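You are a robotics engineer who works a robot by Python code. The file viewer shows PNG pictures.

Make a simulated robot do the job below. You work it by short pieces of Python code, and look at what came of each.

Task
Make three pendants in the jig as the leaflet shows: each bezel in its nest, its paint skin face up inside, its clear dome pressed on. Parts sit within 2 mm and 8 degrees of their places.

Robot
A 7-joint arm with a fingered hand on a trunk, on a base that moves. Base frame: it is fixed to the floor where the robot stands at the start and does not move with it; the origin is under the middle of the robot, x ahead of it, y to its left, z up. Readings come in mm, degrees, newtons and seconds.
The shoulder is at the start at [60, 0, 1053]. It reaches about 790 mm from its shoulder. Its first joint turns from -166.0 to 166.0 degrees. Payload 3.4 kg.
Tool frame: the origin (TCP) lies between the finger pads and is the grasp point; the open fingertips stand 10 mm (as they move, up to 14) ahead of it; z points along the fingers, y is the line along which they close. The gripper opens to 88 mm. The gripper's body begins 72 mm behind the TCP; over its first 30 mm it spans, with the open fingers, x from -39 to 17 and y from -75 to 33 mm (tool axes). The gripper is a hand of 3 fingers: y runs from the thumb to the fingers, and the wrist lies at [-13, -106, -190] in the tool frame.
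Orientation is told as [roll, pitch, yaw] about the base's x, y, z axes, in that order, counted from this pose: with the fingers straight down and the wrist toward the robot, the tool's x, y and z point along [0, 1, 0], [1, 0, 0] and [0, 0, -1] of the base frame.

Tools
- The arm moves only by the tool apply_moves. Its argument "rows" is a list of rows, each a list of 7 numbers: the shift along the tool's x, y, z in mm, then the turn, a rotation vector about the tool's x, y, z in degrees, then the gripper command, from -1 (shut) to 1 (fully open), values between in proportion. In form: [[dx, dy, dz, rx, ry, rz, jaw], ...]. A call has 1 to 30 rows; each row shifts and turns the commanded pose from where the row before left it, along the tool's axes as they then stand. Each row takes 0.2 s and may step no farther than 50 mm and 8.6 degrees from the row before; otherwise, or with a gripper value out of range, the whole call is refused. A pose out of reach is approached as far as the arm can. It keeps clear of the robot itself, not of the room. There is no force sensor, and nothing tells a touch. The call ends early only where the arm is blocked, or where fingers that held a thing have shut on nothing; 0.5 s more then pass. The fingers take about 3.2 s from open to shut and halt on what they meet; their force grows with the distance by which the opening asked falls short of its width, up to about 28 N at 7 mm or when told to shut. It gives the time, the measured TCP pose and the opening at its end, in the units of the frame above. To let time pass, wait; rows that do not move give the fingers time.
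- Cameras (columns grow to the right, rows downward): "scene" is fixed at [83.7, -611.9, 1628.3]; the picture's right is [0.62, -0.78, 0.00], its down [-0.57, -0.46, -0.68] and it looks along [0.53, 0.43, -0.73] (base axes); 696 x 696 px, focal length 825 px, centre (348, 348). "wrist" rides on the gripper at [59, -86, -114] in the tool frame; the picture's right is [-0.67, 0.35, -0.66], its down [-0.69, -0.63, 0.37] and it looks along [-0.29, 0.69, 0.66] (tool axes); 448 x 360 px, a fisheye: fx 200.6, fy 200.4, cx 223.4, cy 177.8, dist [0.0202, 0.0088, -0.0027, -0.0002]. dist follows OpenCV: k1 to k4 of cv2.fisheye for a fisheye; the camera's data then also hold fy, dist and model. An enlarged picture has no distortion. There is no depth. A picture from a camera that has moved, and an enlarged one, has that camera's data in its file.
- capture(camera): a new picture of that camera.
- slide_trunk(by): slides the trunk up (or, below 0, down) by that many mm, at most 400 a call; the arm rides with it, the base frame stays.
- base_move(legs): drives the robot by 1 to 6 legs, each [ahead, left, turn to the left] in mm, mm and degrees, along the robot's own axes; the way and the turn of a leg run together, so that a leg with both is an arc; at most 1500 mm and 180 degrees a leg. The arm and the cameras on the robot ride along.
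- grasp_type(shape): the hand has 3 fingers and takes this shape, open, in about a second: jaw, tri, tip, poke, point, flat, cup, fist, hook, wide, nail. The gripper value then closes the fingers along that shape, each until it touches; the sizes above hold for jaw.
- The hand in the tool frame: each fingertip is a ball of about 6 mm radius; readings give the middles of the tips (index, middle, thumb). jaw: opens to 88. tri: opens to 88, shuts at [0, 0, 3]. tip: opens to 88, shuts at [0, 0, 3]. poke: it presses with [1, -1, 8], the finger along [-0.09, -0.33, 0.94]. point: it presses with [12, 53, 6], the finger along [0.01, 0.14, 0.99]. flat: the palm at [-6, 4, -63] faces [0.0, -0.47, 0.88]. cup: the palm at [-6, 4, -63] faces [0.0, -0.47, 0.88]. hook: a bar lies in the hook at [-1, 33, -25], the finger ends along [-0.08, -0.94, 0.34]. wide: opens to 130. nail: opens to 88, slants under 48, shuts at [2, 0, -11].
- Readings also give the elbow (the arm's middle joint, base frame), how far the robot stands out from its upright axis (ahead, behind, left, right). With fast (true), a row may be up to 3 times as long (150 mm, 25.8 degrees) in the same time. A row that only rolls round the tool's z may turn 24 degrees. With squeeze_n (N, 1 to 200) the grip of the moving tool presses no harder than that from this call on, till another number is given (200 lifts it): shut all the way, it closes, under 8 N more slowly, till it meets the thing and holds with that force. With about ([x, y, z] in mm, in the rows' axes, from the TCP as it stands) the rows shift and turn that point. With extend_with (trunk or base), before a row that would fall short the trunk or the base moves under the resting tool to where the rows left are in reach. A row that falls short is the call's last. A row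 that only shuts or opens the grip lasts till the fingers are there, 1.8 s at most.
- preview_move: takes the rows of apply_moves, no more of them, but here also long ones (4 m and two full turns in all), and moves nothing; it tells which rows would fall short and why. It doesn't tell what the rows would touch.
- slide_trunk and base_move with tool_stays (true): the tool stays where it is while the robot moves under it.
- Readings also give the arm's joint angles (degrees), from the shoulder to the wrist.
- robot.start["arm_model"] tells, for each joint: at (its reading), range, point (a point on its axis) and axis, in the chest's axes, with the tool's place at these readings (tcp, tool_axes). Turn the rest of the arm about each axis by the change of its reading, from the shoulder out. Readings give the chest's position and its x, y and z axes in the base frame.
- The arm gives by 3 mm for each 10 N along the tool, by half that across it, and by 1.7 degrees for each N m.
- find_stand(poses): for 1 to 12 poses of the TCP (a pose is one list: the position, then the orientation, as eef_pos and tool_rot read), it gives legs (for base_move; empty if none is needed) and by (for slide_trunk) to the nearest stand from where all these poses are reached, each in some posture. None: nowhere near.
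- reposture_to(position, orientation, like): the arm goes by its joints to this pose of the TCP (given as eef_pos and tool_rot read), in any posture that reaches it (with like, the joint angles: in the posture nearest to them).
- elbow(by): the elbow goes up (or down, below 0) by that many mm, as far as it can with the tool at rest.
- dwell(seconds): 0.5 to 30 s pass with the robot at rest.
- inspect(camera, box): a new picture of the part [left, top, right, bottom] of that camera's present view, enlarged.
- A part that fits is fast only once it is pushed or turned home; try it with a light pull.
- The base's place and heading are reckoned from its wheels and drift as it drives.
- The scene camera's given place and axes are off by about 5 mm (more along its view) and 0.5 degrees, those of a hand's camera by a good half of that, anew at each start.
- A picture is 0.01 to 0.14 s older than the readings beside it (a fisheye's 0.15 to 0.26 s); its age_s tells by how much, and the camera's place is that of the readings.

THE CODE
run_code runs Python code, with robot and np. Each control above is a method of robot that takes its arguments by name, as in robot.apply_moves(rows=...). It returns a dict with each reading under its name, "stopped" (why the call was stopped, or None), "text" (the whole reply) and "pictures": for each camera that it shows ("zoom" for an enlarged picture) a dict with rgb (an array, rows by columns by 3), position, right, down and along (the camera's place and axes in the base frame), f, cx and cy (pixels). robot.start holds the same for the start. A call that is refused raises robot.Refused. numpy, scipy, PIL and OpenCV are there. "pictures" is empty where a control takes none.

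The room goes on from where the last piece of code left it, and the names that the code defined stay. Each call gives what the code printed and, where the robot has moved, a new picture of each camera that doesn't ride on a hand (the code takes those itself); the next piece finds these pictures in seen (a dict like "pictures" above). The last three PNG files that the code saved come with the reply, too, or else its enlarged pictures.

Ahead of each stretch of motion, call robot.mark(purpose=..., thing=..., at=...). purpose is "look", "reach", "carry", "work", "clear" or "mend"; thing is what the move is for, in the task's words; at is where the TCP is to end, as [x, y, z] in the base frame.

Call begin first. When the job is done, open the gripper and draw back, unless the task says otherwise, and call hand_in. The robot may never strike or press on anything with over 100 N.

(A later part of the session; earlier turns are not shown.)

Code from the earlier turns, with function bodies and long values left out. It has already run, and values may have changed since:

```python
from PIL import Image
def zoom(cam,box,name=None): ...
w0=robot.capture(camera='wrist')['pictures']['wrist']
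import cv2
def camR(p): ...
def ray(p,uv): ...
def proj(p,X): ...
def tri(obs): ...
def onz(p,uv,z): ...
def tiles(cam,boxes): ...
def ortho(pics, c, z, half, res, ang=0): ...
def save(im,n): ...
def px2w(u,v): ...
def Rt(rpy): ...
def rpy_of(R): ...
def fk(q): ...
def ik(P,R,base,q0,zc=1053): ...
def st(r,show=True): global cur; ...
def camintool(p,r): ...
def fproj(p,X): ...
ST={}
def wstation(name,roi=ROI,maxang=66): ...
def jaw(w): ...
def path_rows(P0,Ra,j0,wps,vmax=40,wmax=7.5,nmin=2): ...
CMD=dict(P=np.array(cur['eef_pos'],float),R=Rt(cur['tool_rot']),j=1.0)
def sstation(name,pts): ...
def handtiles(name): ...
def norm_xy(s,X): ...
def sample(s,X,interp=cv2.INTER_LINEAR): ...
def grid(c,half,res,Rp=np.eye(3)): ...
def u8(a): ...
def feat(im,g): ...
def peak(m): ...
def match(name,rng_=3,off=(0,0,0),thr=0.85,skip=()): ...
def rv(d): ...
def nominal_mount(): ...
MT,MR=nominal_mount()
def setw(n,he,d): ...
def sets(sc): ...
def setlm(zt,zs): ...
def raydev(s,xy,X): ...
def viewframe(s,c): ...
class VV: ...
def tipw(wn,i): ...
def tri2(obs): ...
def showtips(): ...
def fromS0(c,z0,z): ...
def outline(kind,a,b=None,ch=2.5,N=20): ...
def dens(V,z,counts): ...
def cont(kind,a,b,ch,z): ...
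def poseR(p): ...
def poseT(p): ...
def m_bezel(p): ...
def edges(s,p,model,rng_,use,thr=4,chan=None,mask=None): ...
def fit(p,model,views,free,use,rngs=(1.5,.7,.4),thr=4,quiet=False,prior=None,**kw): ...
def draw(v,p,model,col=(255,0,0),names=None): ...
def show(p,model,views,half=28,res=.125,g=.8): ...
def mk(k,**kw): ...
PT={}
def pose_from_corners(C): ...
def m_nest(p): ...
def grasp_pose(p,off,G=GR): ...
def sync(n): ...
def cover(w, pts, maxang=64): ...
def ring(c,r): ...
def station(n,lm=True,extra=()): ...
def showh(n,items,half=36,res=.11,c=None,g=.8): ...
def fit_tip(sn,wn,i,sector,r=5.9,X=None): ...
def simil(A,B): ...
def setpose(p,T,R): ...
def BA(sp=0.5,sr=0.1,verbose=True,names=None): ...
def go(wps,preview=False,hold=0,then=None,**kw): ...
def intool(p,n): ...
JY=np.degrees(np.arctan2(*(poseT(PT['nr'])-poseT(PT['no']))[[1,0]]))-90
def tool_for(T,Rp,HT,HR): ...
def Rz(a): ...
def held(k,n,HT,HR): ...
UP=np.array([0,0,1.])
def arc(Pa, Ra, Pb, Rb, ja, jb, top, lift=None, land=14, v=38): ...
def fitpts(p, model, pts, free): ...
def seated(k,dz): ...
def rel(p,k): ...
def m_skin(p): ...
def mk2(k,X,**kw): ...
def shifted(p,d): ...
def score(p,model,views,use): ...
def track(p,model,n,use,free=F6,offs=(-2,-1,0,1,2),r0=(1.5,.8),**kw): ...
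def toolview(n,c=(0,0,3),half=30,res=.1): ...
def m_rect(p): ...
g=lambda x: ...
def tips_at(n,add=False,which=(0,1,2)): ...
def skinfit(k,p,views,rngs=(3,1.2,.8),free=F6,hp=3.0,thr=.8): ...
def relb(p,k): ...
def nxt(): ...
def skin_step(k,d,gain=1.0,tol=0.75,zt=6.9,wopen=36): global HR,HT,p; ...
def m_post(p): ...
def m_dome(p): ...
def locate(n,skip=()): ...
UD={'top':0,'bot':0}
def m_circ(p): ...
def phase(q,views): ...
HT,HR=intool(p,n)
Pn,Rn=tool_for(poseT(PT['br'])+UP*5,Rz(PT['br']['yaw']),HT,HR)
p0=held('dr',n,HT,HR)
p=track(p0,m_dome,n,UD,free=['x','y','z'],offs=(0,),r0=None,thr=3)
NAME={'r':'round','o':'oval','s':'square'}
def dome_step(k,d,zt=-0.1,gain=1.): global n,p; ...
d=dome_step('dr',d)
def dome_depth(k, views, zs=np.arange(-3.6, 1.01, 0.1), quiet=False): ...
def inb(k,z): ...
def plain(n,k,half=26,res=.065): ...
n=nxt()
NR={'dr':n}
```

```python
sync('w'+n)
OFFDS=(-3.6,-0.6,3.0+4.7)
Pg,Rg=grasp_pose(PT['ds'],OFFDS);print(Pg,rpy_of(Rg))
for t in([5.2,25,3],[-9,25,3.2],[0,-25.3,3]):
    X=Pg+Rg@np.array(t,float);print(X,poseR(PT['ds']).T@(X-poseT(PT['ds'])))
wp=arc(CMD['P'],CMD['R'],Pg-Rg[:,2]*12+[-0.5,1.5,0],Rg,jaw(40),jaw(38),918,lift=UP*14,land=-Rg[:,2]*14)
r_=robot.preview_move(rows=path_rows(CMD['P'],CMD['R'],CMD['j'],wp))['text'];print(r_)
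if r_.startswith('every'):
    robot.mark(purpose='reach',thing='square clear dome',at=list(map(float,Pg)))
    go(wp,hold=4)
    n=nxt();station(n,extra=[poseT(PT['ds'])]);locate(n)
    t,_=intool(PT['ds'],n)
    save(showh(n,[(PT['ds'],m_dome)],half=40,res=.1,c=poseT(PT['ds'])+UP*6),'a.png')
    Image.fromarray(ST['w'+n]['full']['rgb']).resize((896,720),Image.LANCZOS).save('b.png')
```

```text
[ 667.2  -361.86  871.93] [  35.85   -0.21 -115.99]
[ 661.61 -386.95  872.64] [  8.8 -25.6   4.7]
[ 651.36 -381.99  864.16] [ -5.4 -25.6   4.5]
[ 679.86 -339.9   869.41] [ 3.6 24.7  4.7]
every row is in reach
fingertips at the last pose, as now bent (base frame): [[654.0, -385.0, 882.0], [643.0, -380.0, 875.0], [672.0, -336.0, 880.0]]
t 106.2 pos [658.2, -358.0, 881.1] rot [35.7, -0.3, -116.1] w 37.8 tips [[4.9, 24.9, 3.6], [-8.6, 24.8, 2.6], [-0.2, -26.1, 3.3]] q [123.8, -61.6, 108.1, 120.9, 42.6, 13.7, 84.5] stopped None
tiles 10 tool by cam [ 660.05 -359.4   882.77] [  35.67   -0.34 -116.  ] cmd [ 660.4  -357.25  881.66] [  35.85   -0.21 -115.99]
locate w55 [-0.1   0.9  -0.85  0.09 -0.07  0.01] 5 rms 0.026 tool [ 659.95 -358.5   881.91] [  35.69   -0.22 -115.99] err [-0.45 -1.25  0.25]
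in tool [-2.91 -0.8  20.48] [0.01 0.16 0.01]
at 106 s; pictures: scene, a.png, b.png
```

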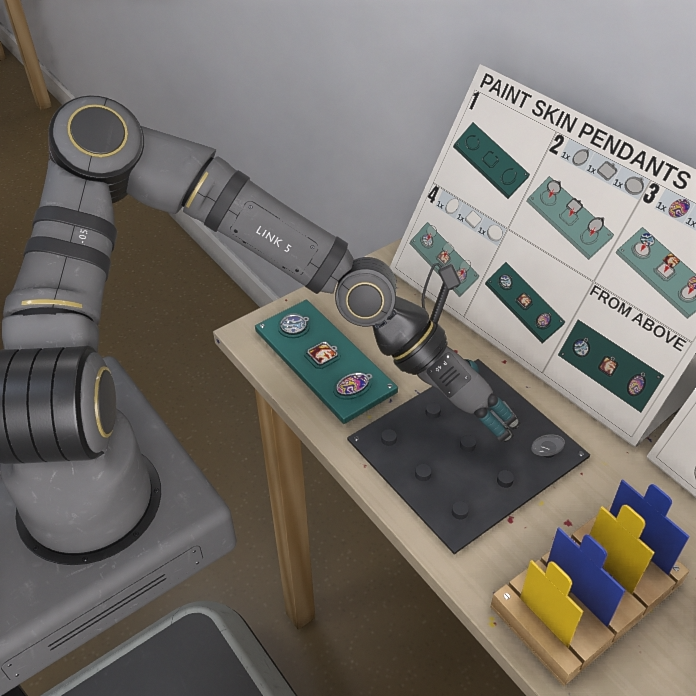

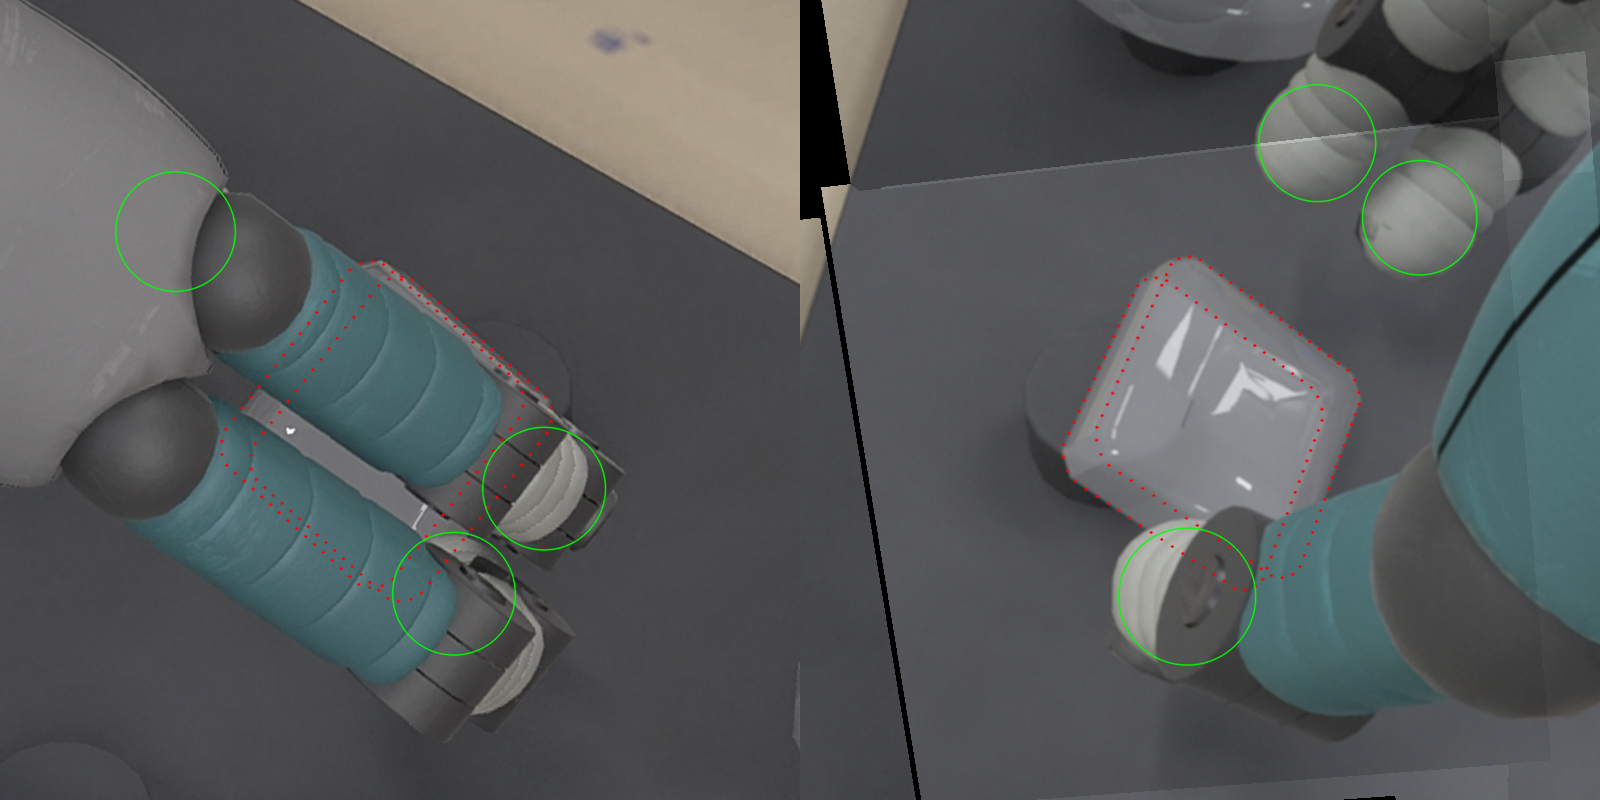

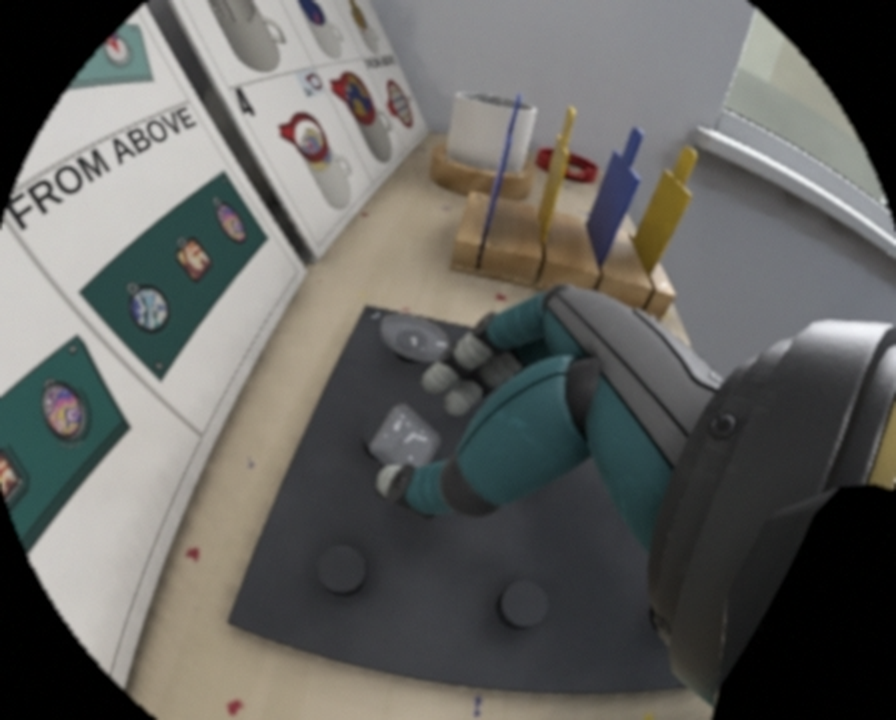

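```python
sync('w'+n)
Pg,Rg=grasp_pose(PT['ds'],(-3.3,-0.6,7.8))
go([(Pg-Rg[:,2]*6,Rg,CMD['j'],6),(Pg,Rg,CMD['j'],5)],hold=3)
n=nxt();station(n);locate(n)
t,_=intool(PT['ds'],n);p=PT['ds']
if 6.3<t[2]<8.9 and -4.8<t[0]<-1.5 and abs(t[1]+.6)<1.6:
    go([],then=jaw(17),hold=4,squeeze_n=2)
    n=nxt();station(n);locate(n)
    p=fit(PT['ds'],m_dome,['w'+n],['x','y'],['top','bot'],(2,1,.5),thr=2);intool(p,n)
save(showh(n,[(p,m_dome)],half=34,res=.09),'a.png')
```

```text
t 107.7 pos [667.3, -361.5, 871.0] rot [35.7, -0.3, -116.1] w 37.8 tips [[4.9, 24.9, 3.6], [-8.6, 24.8, 2.6], [-0.2, -26.1, 3.3]] q [126.1, -63.3, 110.1, 118.7, 43.3, 13.3, 85.0] stopped None
tiles 9 tool by cam [ 666.57 -362.94  871.77] [  35.63   -0.28 -116.04] cmd [ 666.93 -361.73  871.84] [  35.85   -0.21 -115.99]
locate w56 [ 0.43  0.4  -0.55  0.04 -0.05  0.03] 5 rms 0.036 tool [ 667.   -362.53  871.22] [  35.67   -0.22 -116.01] err [ 0.07 -0.8  -0.62]
in tool [-3.25 -1.29  7.06] [ 0.03  0.19 -0.01]
t 109.5 pos [667.3, -361.3, 870.9] rot [35.7, -0.3, -116.1] w 23.7 tips [[5.3, 17.8, 2.9], [-9.1, 18.1, 3.1], [-0.2, -19.0, 3.4]] q [126.1, -63.3, 110.1, 118.7, 43.3, 13.3, 85.0] stopped None
tiles 9 tool by cam [ 666.6  -362.78  871.63] [  35.62   -0.25 -116.03] cmd [ 666.93 -361.73  871.84] [  35.85   -0.21 -115.99]
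locate w57 [ 0.5   0.48 -0.51  0.03 -0.    0.02] 6 rms 0.112 tool [ 667.1  -362.3   871.12] [  35.61   -0.23 -116.01] err [ 0.17 -0.57 -0.72]
{'x': 668.57, 'y': -362.01} [43] med 0.059
in tool [-3.42 -0.94  6.82] [ 0.03  0.24 -0.01]
at 110 s; pictures: scene, a.png
```

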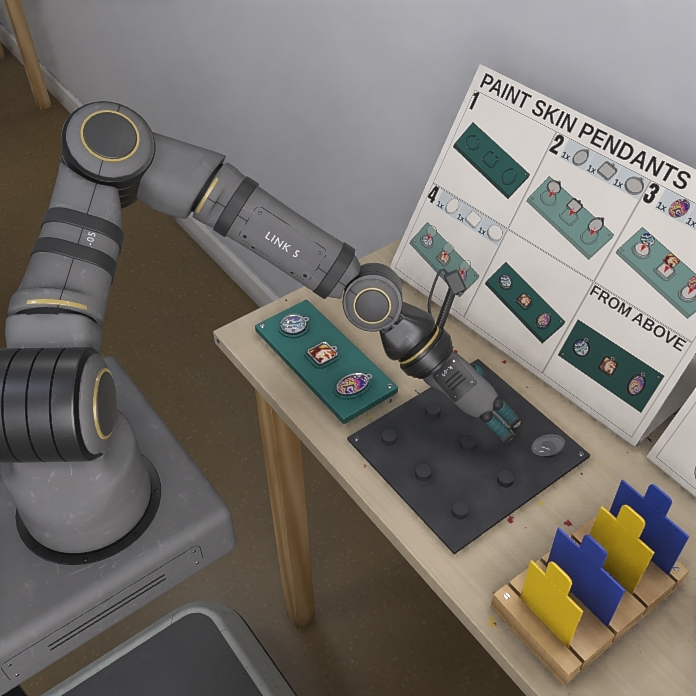

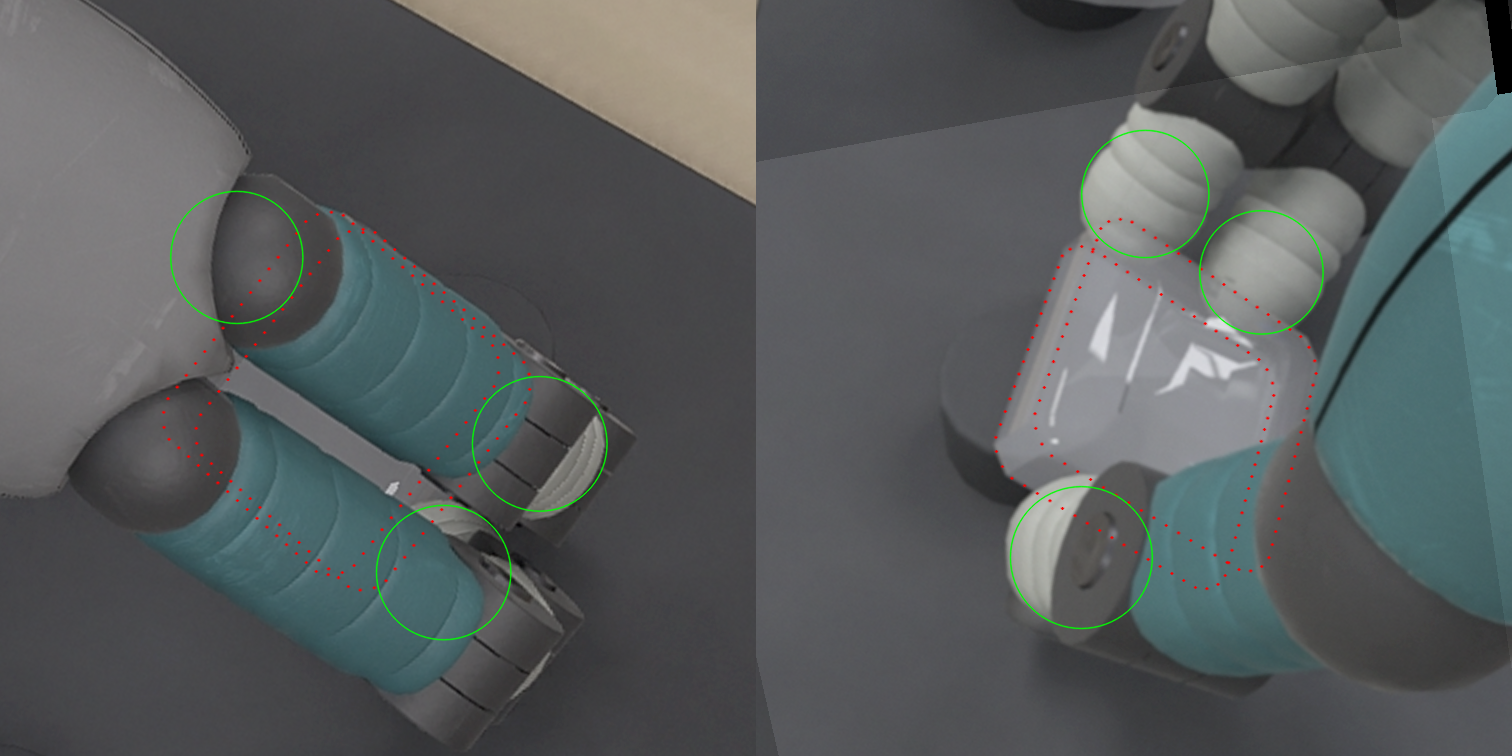

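```python
HT,HR=intool(p,n);sync('w'+n)
Pn,Rn=tool_for(poseT(PT['bs'])+UP*24,Rz(PT['bs']['yaw']),HT,HR)
robot.mark(purpose='carry',thing='square clear dome',at=list(map(float,Pn-UP*22)))
go(arc(CMD['P'],CMD['R'],Pn+[0.7,-1.5,0],Rn,CMD['j'],CMD['j'],910,lift=UP*14-CMD['R'][:,2]*3,land=4,v=32),hold=4)
n=nxt();station(n,extra=[poseT(PT['bs'])]);locate(n)
p0=held('ds',n,HT,HR);d=relb(p0,'ds')
p=track(p0,m_dome,n,UD,offs=(-.7,0,.7),r0=None,thr=2);intool(p,n);relb(p,'ds')
save(showh(n,[(p,m_dome),(PT['bs'],m_bezel,(255,255,0),['rim','loop'])],half=34,res=.085,c=poseT(p)),'a.png')
save(np.hstack([VV(ST[c+n],poseT(p),26,.065).gain(.8).im for c in'sw']),'b.png')
```

```text
in tool [-3.42 -0.94  6.82] [ 0.03  0.24 -0.01]
t 112.6 pos [613.4, -129.0, 898.6] rot [0.3, 0.0, -104.5] w 23.6 tips [[5.3, 17.8, 2.9], [-9.1, 18.1, 3.1], [-0.1, -17.9, 2.9]] q [90.5, -59.5, 98.4, 116.5, 25.3, 62.1, 86.7] stopped None
tiles 12 tool by cam [ 614.76 -131.65  900.54] [   0.27   -0.07 -104.29] cmd [ 614.15 -131.92  898.25] [  -0.24   -0.03 -104.07]
locate w58 [-0.6   2.27 -1.03  0.03 -0.01 -0.  ] 12 rms 0.037 tool [ 614.17 -129.38  899.51] [   0.26   -0.04 -104.29] err [0.01 2.54 1.26]
rel bezel (world) [ 0.78  1.03 25.23] rx,ry,dyaw -0.02 -0.51 -0.22
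[433, 578, 565]
{'x': 611.06, 'y': -127.76, 'z': 892.31, 'rx': -2.26, 'ry': -1.58, 'yaw': -14.27} [53, 44] med 0.094
in tool [-3.44 -0.81  7.19] [-2.21  1.32  0.  ]
rel bezel (world) [ 0.73  0.92 24.86] rx,ry,dyaw -2.26 -1.58 -0.2
at 113 s; pictures: scene, a.png, b.png
```

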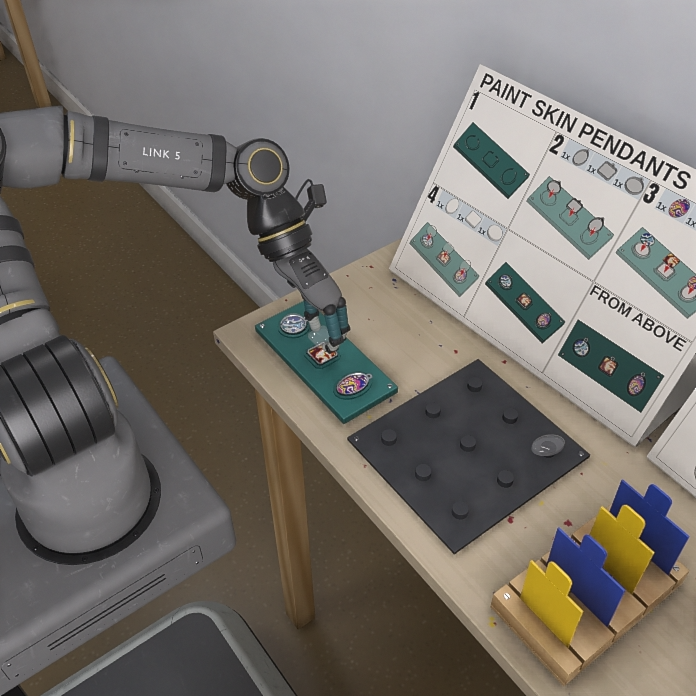

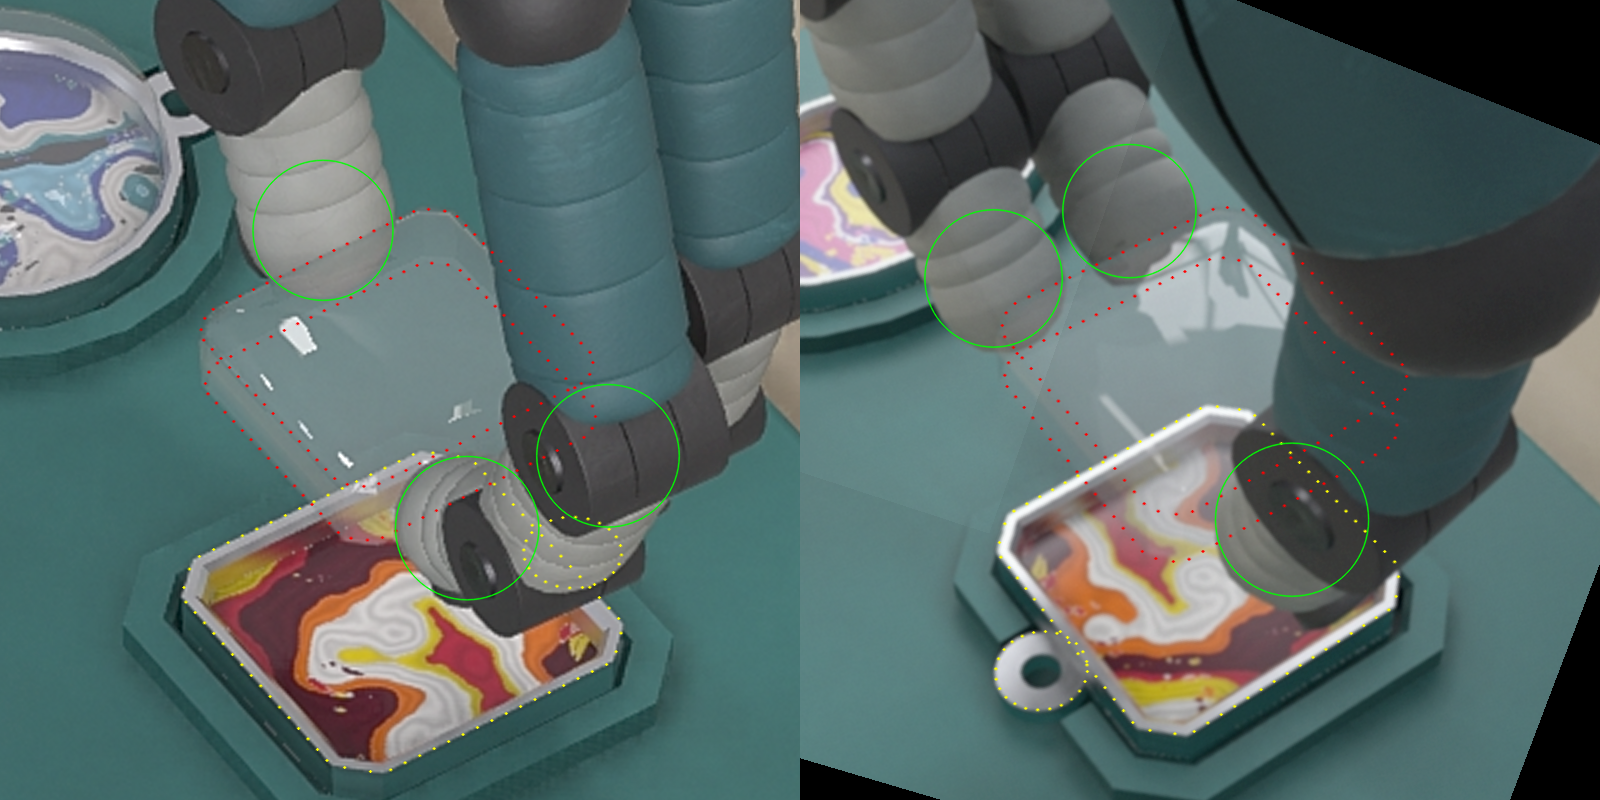

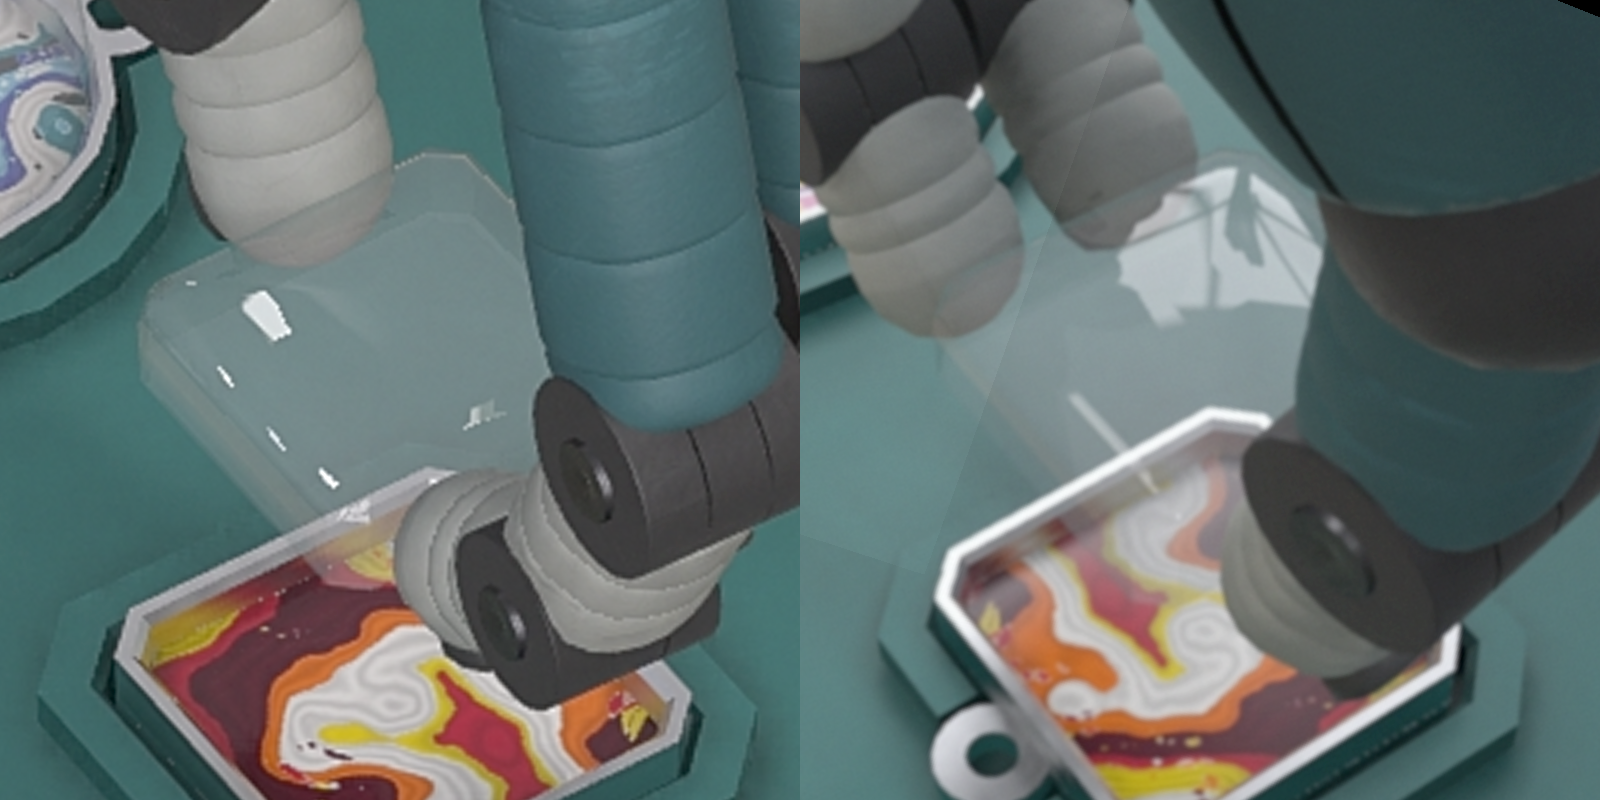

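```python
HT,HR=intool(p,n);d=relb(p,'ds')
def dome_step(k,d,zt,gain=1.):
    global p,n
    b=PT['b'+k[1]];P=CMD['P']+[-gain*d[0],-gain*d[1],(zt-d[2])*gain]
    wp=[(P+UP*4,CMD['R'],CMD['j'],10),(P,CMD['R'],CMD['j'],4)] if d[2]-zt>8 else [(P,CMD['R'],CMD['j'])]
    go(wp,hold=3,nmin=1 if abs(zt-d[2])<2 else 2)
    n=nxt();station(n,extra=[poseT(b)]);locate(n)
    b=PT['b'+k[1]]=fit(b,m_bezel,['s'+n,'w'+n],['x','y','yaw'],['rim','loop'],(.6,.4))
    p=held(k,n,HT,HR);d=relb(p,k)
    q=track(p,m_dome,n,UD,free=['x','y','z'],offs=(0,),r0=None,thr=3);relb(q,k)
    save(showh(n,[(p,m_dome),(b,m_bezel,(255,255,0),['rim','loop'])],half=32,res=.1),'a.png')
    return d
d=dome_step('ds',d,1.9)
```

```text
in tool [-3.44 -0.81  7.19] [-2.21  1.32  0.  ]
rel bezel (world) [ 0.73  0.92 24.86] rx,ry,dyaw -2.26 -1.58 -0.2
t 114.1 pos [615.0, -132.4, 876.6] rot [0.3, 0.0, -104.5] w 23.6 tips [[5.3, 17.8, 2.9], [-9.1, 18.1, 3.1], [-0.1, -17.9, 2.9]] q [92.4, -61.2, 102.0, 117.0, 27.5, 59.1, 87.3] stopped None
tiles 9 tool by cam [ 614.66 -132.56  877.12] [   0.31   -0.03 -104.39] cmd [ 613.43 -132.83  875.29] [  -0.24   -0.03 -104.07]
locate w59 [-0.43  1.24 -1.27  0.04  0.01  0.11] 9 rms 0.031 tool [ 614.23 -131.32  875.85] [   0.3     0.01 -104.28] err [0.8  1.51 0.56]
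{'x': 610.34, 'y': -128.73, 'yaw': -13.94} [46, 53] med 0.027
rel bezel (world) [ 0.8  -0.97  1.2 ] rx,ry,dyaw -2.21 -1.62 -0.31
[619]
{'x': 611.22, 'y': -129.75, 'z': 868.49} [49, 34] med 0.11
rel bezel (world) [ 0.88 -1.02  1.04] rx,ry,dyaw -2.21 -1.62 -0.31
at 114 s; pictures: scene, a.png
```

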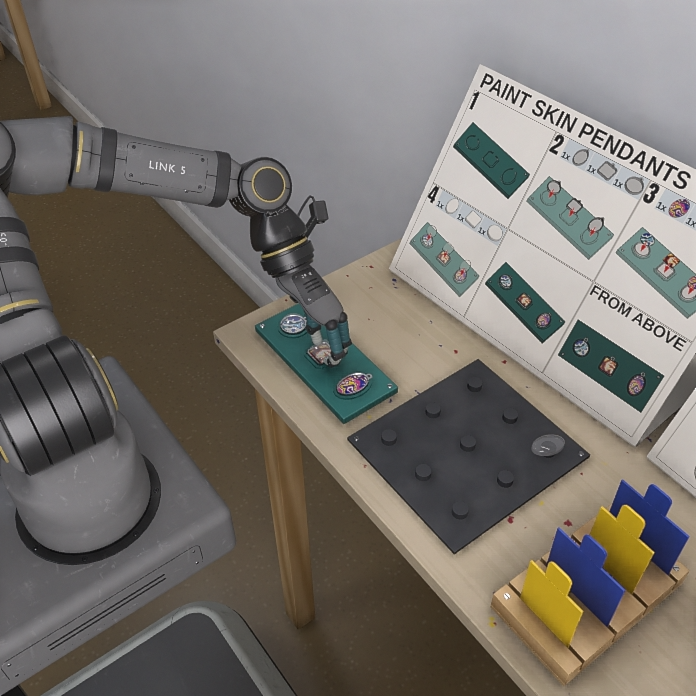

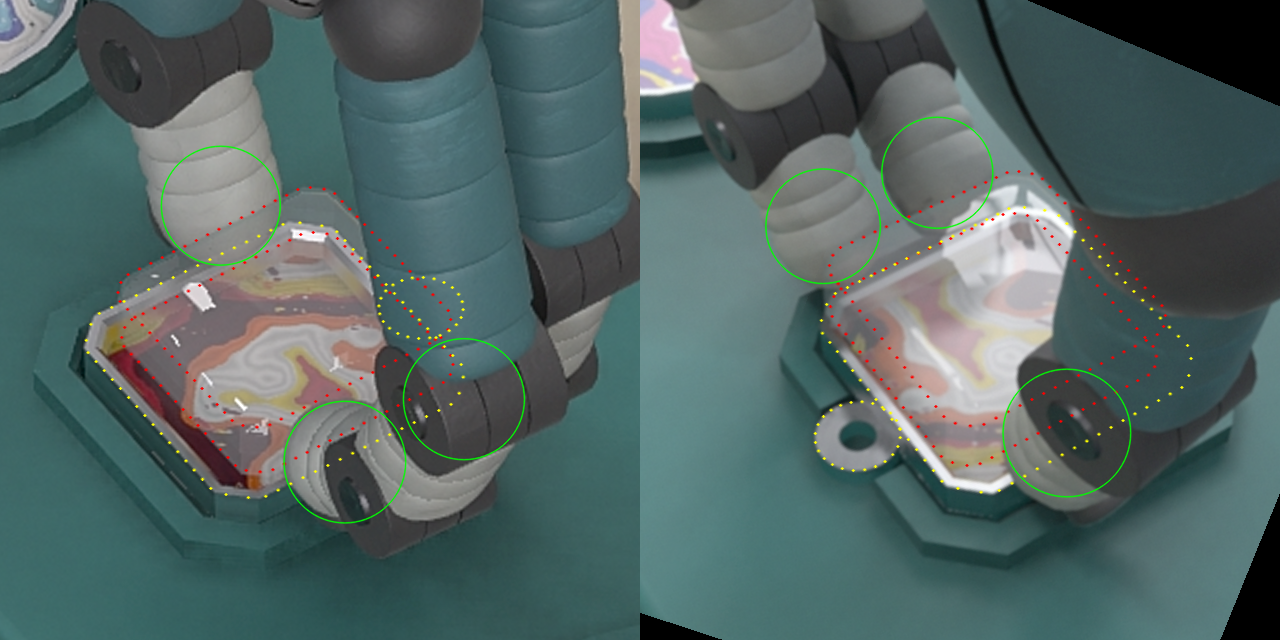

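```python
def dome_release(k,wopen):
    global n
    robot.mark(purpose='clear',thing=NAME[k[1]]+' clear dome',at=list(map(float,ST['w'+n]['Pt'])))
    go([],then=jaw(wopen),hold=3)
    n=nxt();station(n,extra=[poseT(PT['b'+k[1]])]);locate(n)
    dome_depth(k,['s'+n,'w'+n]);NR[k]=n
    save(plain(n,k),'b.png')
d=dome_step('ds',d,1.6,gain=.75)
if np.hypot(*d[:2])<0.7: dome_release('ds',38)
```

```text
t 115.2 pos [612.8, -131.6, 875.3] rot [0.3, 0.0, -104.5] w 23.6 tips [[5.3, 17.8, 2.9], [-9.1, 18.1, 3.1], [-0.1, -17.9, 2.9]] q [92.1, -61.2, 102.0, 117.2, 27.6, 59.1, 87.3] stopped None
tiles 9 tool by cam [ 614.97 -132.41  875.46] [   0.19    0.03 -104.37] cmd [ 612.83 -132.1   875.6 ] [  -0.24   -0.03 -104.07]
locate w60 [-1.63  1.43  0.21 -0.07 -0.1   0.06] 9 rms 0.046 tool [ 613.34 -130.97  875.67] [   0.3    -0.01 -104.3 ] err [0.5  1.13 0.07]
{'x': 609.98, 'y': -128.58, 'yaw': -13.87} [48, 53] med 0.043
rel bezel (world) [ 0.26 -0.77  1.01] rx,ry,dyaw -2.23 -1.62 -0.41
[627]
{'x': 610.33, 'y': -129.33, 'z': 868.32} [49, 39] med 0.108
rel bezel (world) [ 0.35 -0.75  0.87] rx,ry,dyaw -2.23 -1.62 -0.41
at 115 s; pictures: scene, a.png
```

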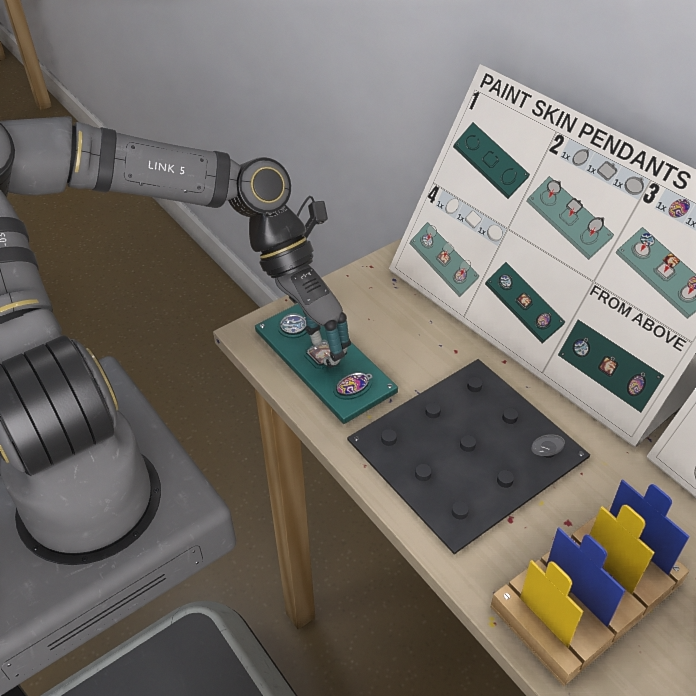

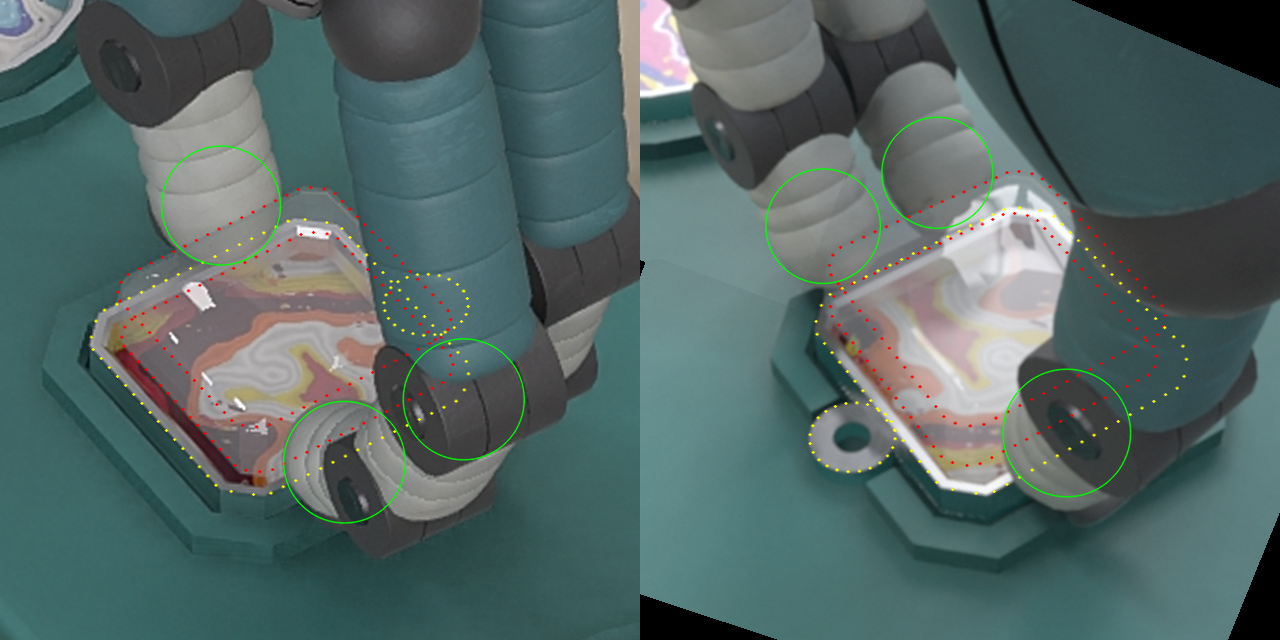

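```python
d=dome_step('ds',d,1.6,gain=.9)
if np.abs(Rz(JY).T@d)[:2].max()<0.65: dome_release('ds',38)
```

```text
t 116.3 pos [612.3, -130.2, 875.9] rot [0.3, 0.0, -104.5] w 23.6 tips [[5.3, 17.8, 2.9], [-9.1, 18.1, 3.1], [-0.1, -17.9, 2.9]] q [91.9, -61.2, 101.9, 117.2, 27.5, 59.3, 87.4] stopped None
tiles 10 tool by cam [ 612.96 -130.53  875.71] [   0.25    0.02 -104.4 ] cmd [ 612.6  -131.41  876.12] [  -0.24   -0.03 -104.07]
locate w61 [ 0.3   0.54  0.74 -0.04 -0.03  0.11] 10 rms 0.043 tool [ 613.25 -129.99  876.45] [   0.29   -0.01 -104.29] err [0.65 1.43 0.33]
{'x': 610.0, 'y': -128.58, 'yaw': -13.74} [42, 40] med 0.032
rel bezel (world) [0.15 0.22 1.8 ] rx,ry,dyaw -2.23 -1.61 -0.53
[618]
{'x': 610.13, 'y': -128.34, 'z': 869.13} [47, 41] med 0.087
rel bezel (world) [0.13 0.24 1.68] rx,ry,dyaw -2.23 -1.61 -0.53
t 118.3 pos [612.3, -130.2, 875.9] rot [0.3, 0.0, -104.5] w 37.4 tips [[5.6, 26.1, 2.8], [-8.8, 24.1, 3.2], [0.2, -26.4, 3.2]] q [91.9, -61.2, 101.9, 117.2, 27.5, 59.3, 87.4] stopped None
tiles 10 tool by cam [ 612.96 -130.53  875.71] [   0.25    0.02 -104.4 ] cmd [ 612.6  -131.41  876.12] [  -0.24   -0.03 -104.07]
locate w62 [ 0.28  0.54  0.74 -0.04 -0.03  0.11] 10 rms 0.041 tool [ 613.24 -129.98  876.45] [   0.29   -0.01 -104.29] err [0.64 1.43 0.33]
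s62 [(-3.5, 10.4), (-2.0, 5.2), (-1.2, 12.0), (-0.4, 2.7)]
w62 [(-3.5, 9.6), (-1.2, 4.4), (-0.2, 1.2)]
at 118 s; pictures: scene, a.png, b.png
```

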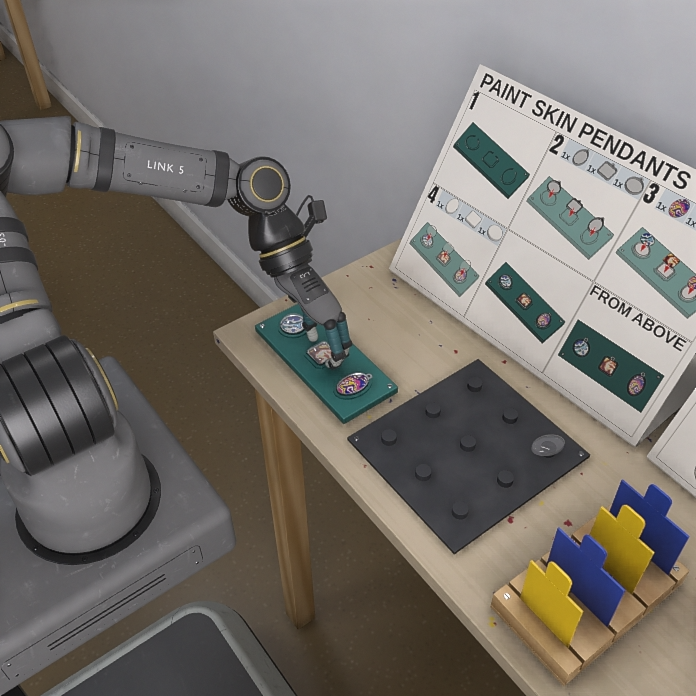

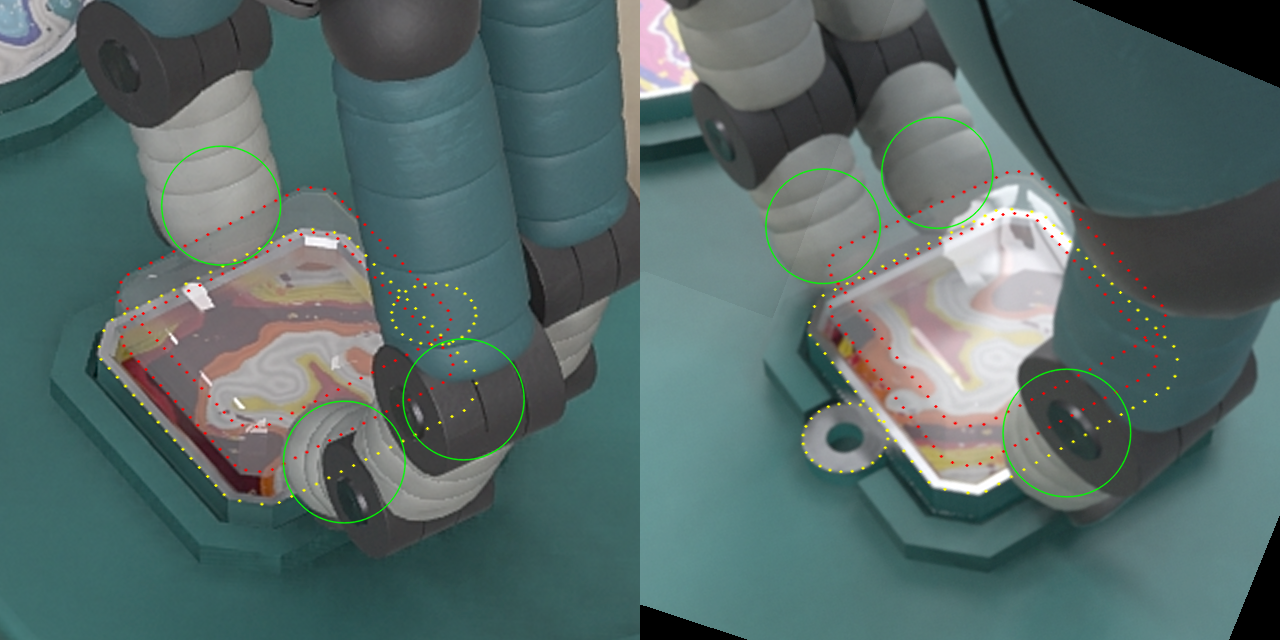

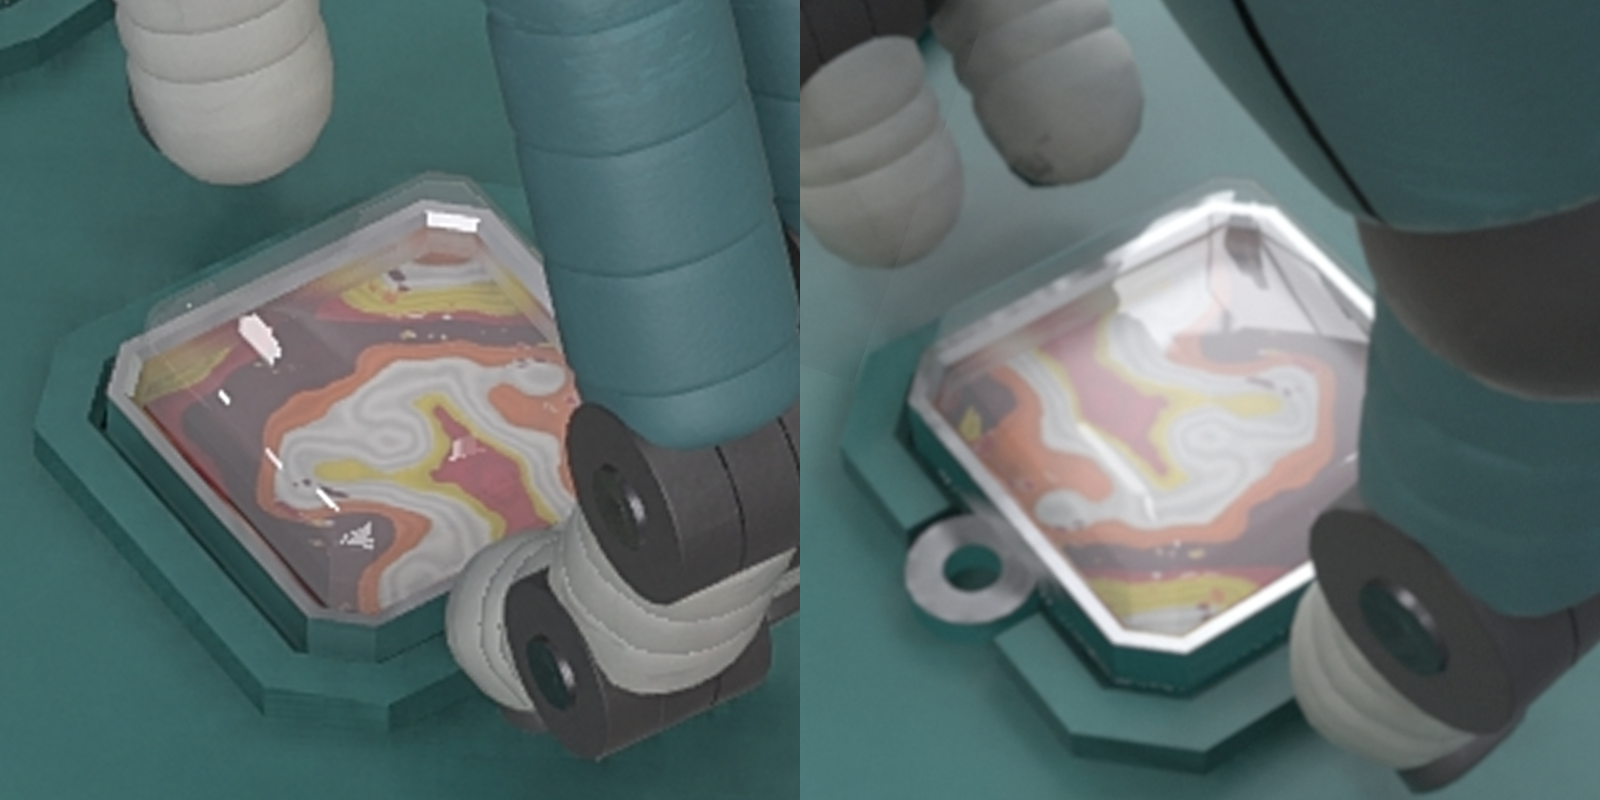

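```python
def fray(p,uv):
    K=np.array([[p['f'],0,p['cx']],[0,p['fy'],p['cy']],[0,0,1]]);return cv2.fisheye.undistortPoints(np.array([[uv]],float),K,np.array(p['dist'],float))[0,0]
sxy=lambda u,v:np.array([(u-348)/824.8,(v-348)/824.8])
W0=dict(P=w0['position'],R=camR(w0))
Lf=[tri2([(ST['S0'],sxy(*a)),(W0,fray(w0,np.array(b)/3))]) for a,b in[((480,65),(750,88)),((390,268),(572,211)),((636,443),(758,452))]]
print(Lf);A,B,C=[l[0] for l in Lf];nl=np.cross(A-B,C-B);nl/=np.linalg.norm(nl);nl*=-np.sign(nl[0]);print(nl)
Pg,Rg=grasp_pose(PT['do'],(-1.6,-0.6,3+4.8));print(Pg,rpy_of(Rg))
for t in(MT,[-13,-106,-190],[59,-110,-150]): print('clear of leaflet',(Pg+Rg@np.array(t,float)-B)@nl)
sync('w'+n)
wp=arc(CMD['P'],CMD['R'],Pg+[0,1.8,0.3],Rg,jaw(38),jaw(38),905,lift=UP*14,land=18)
rows=go(wp,preview=True)
```

```text
[(array([ 937.63, -125.97, 1120.04]), array([5.47, 5.47])), (array([ 793.82, -100.05,  864.68]), array([4.73, 4.73])), (array([ 732.29, -504.65,  859.24]), array([3.19, 3.19]))]
[-0.86  0.12  0.5 ]
[ 662.78 -428.11  872.62] [   0.      0.   -123.51]
clear of leaflet 54.55258455527909
clear of leaflet 141.06082812668063
clear of leaflet 63.21021636308003
every row is in reach
fingertips at the last pose, as now bent (base frame): [[653.0, -451.0, 870.0], [642.0, -442.0, 870.0], [677.0, -405.0, 870.0]]
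at 118 s; pictures: scene
```

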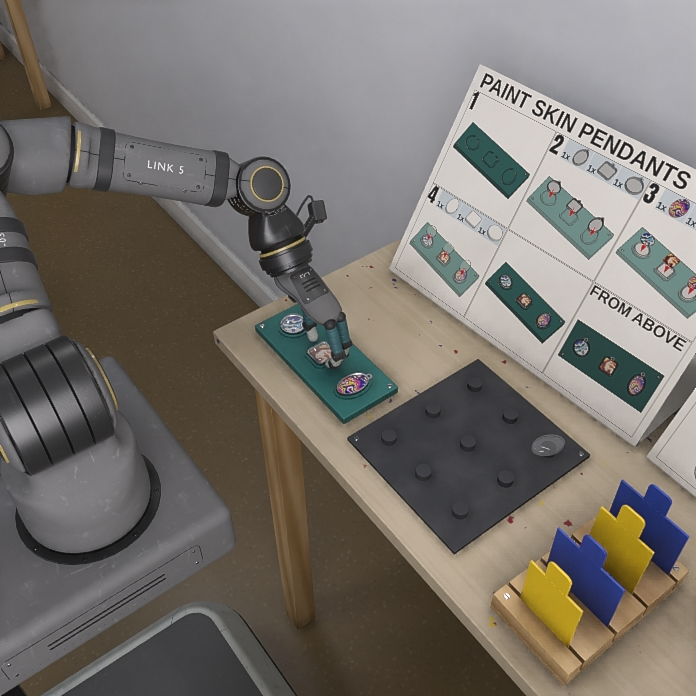

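```python
robot.mark(purpose='reach',thing='oval clear dome',at=list(map(float,Pg)))
go(wp,hold=4)
n=nxt();station(n);locate(n)
t,_=intool(PT['do'],n)
save(showh(n,[(PT['do'],m_dome)],half=38,res=.1),'a.png')
```

```text
t 121.8 pos [660.1, -424.8, 870.8] rot [-0.1, 0.1, -123.7] w 37.5 tips [[5.6, 26.1, 2.8], [-8.8, 24.1, 3.2], [0.2, -26.4, 3.2]] q [156.3, -72.6, 109.5, 75.0, 30.6, 64.0, 76.8] stopped None
tiles 7 tool by cam [ 660.2  -426.63  871.86] [  -0.22    0.05 -123.61] cmd [ 662.78 -426.31  872.92] [   0.      0.   -123.51]
locate w63 [ 1.64  0.8  -1.23 -0.   -0.07 -0.06] 3 rms 0.007 tool [ 661.85 -425.84  870.63] [  -0.16    0.08 -123.67] err [-0.94  0.48 -2.29]
in tool [0.46 0.79 5.8 ] [-0.08  0.16 -0.16]
at 122 s; pictures: scene, a.png
```

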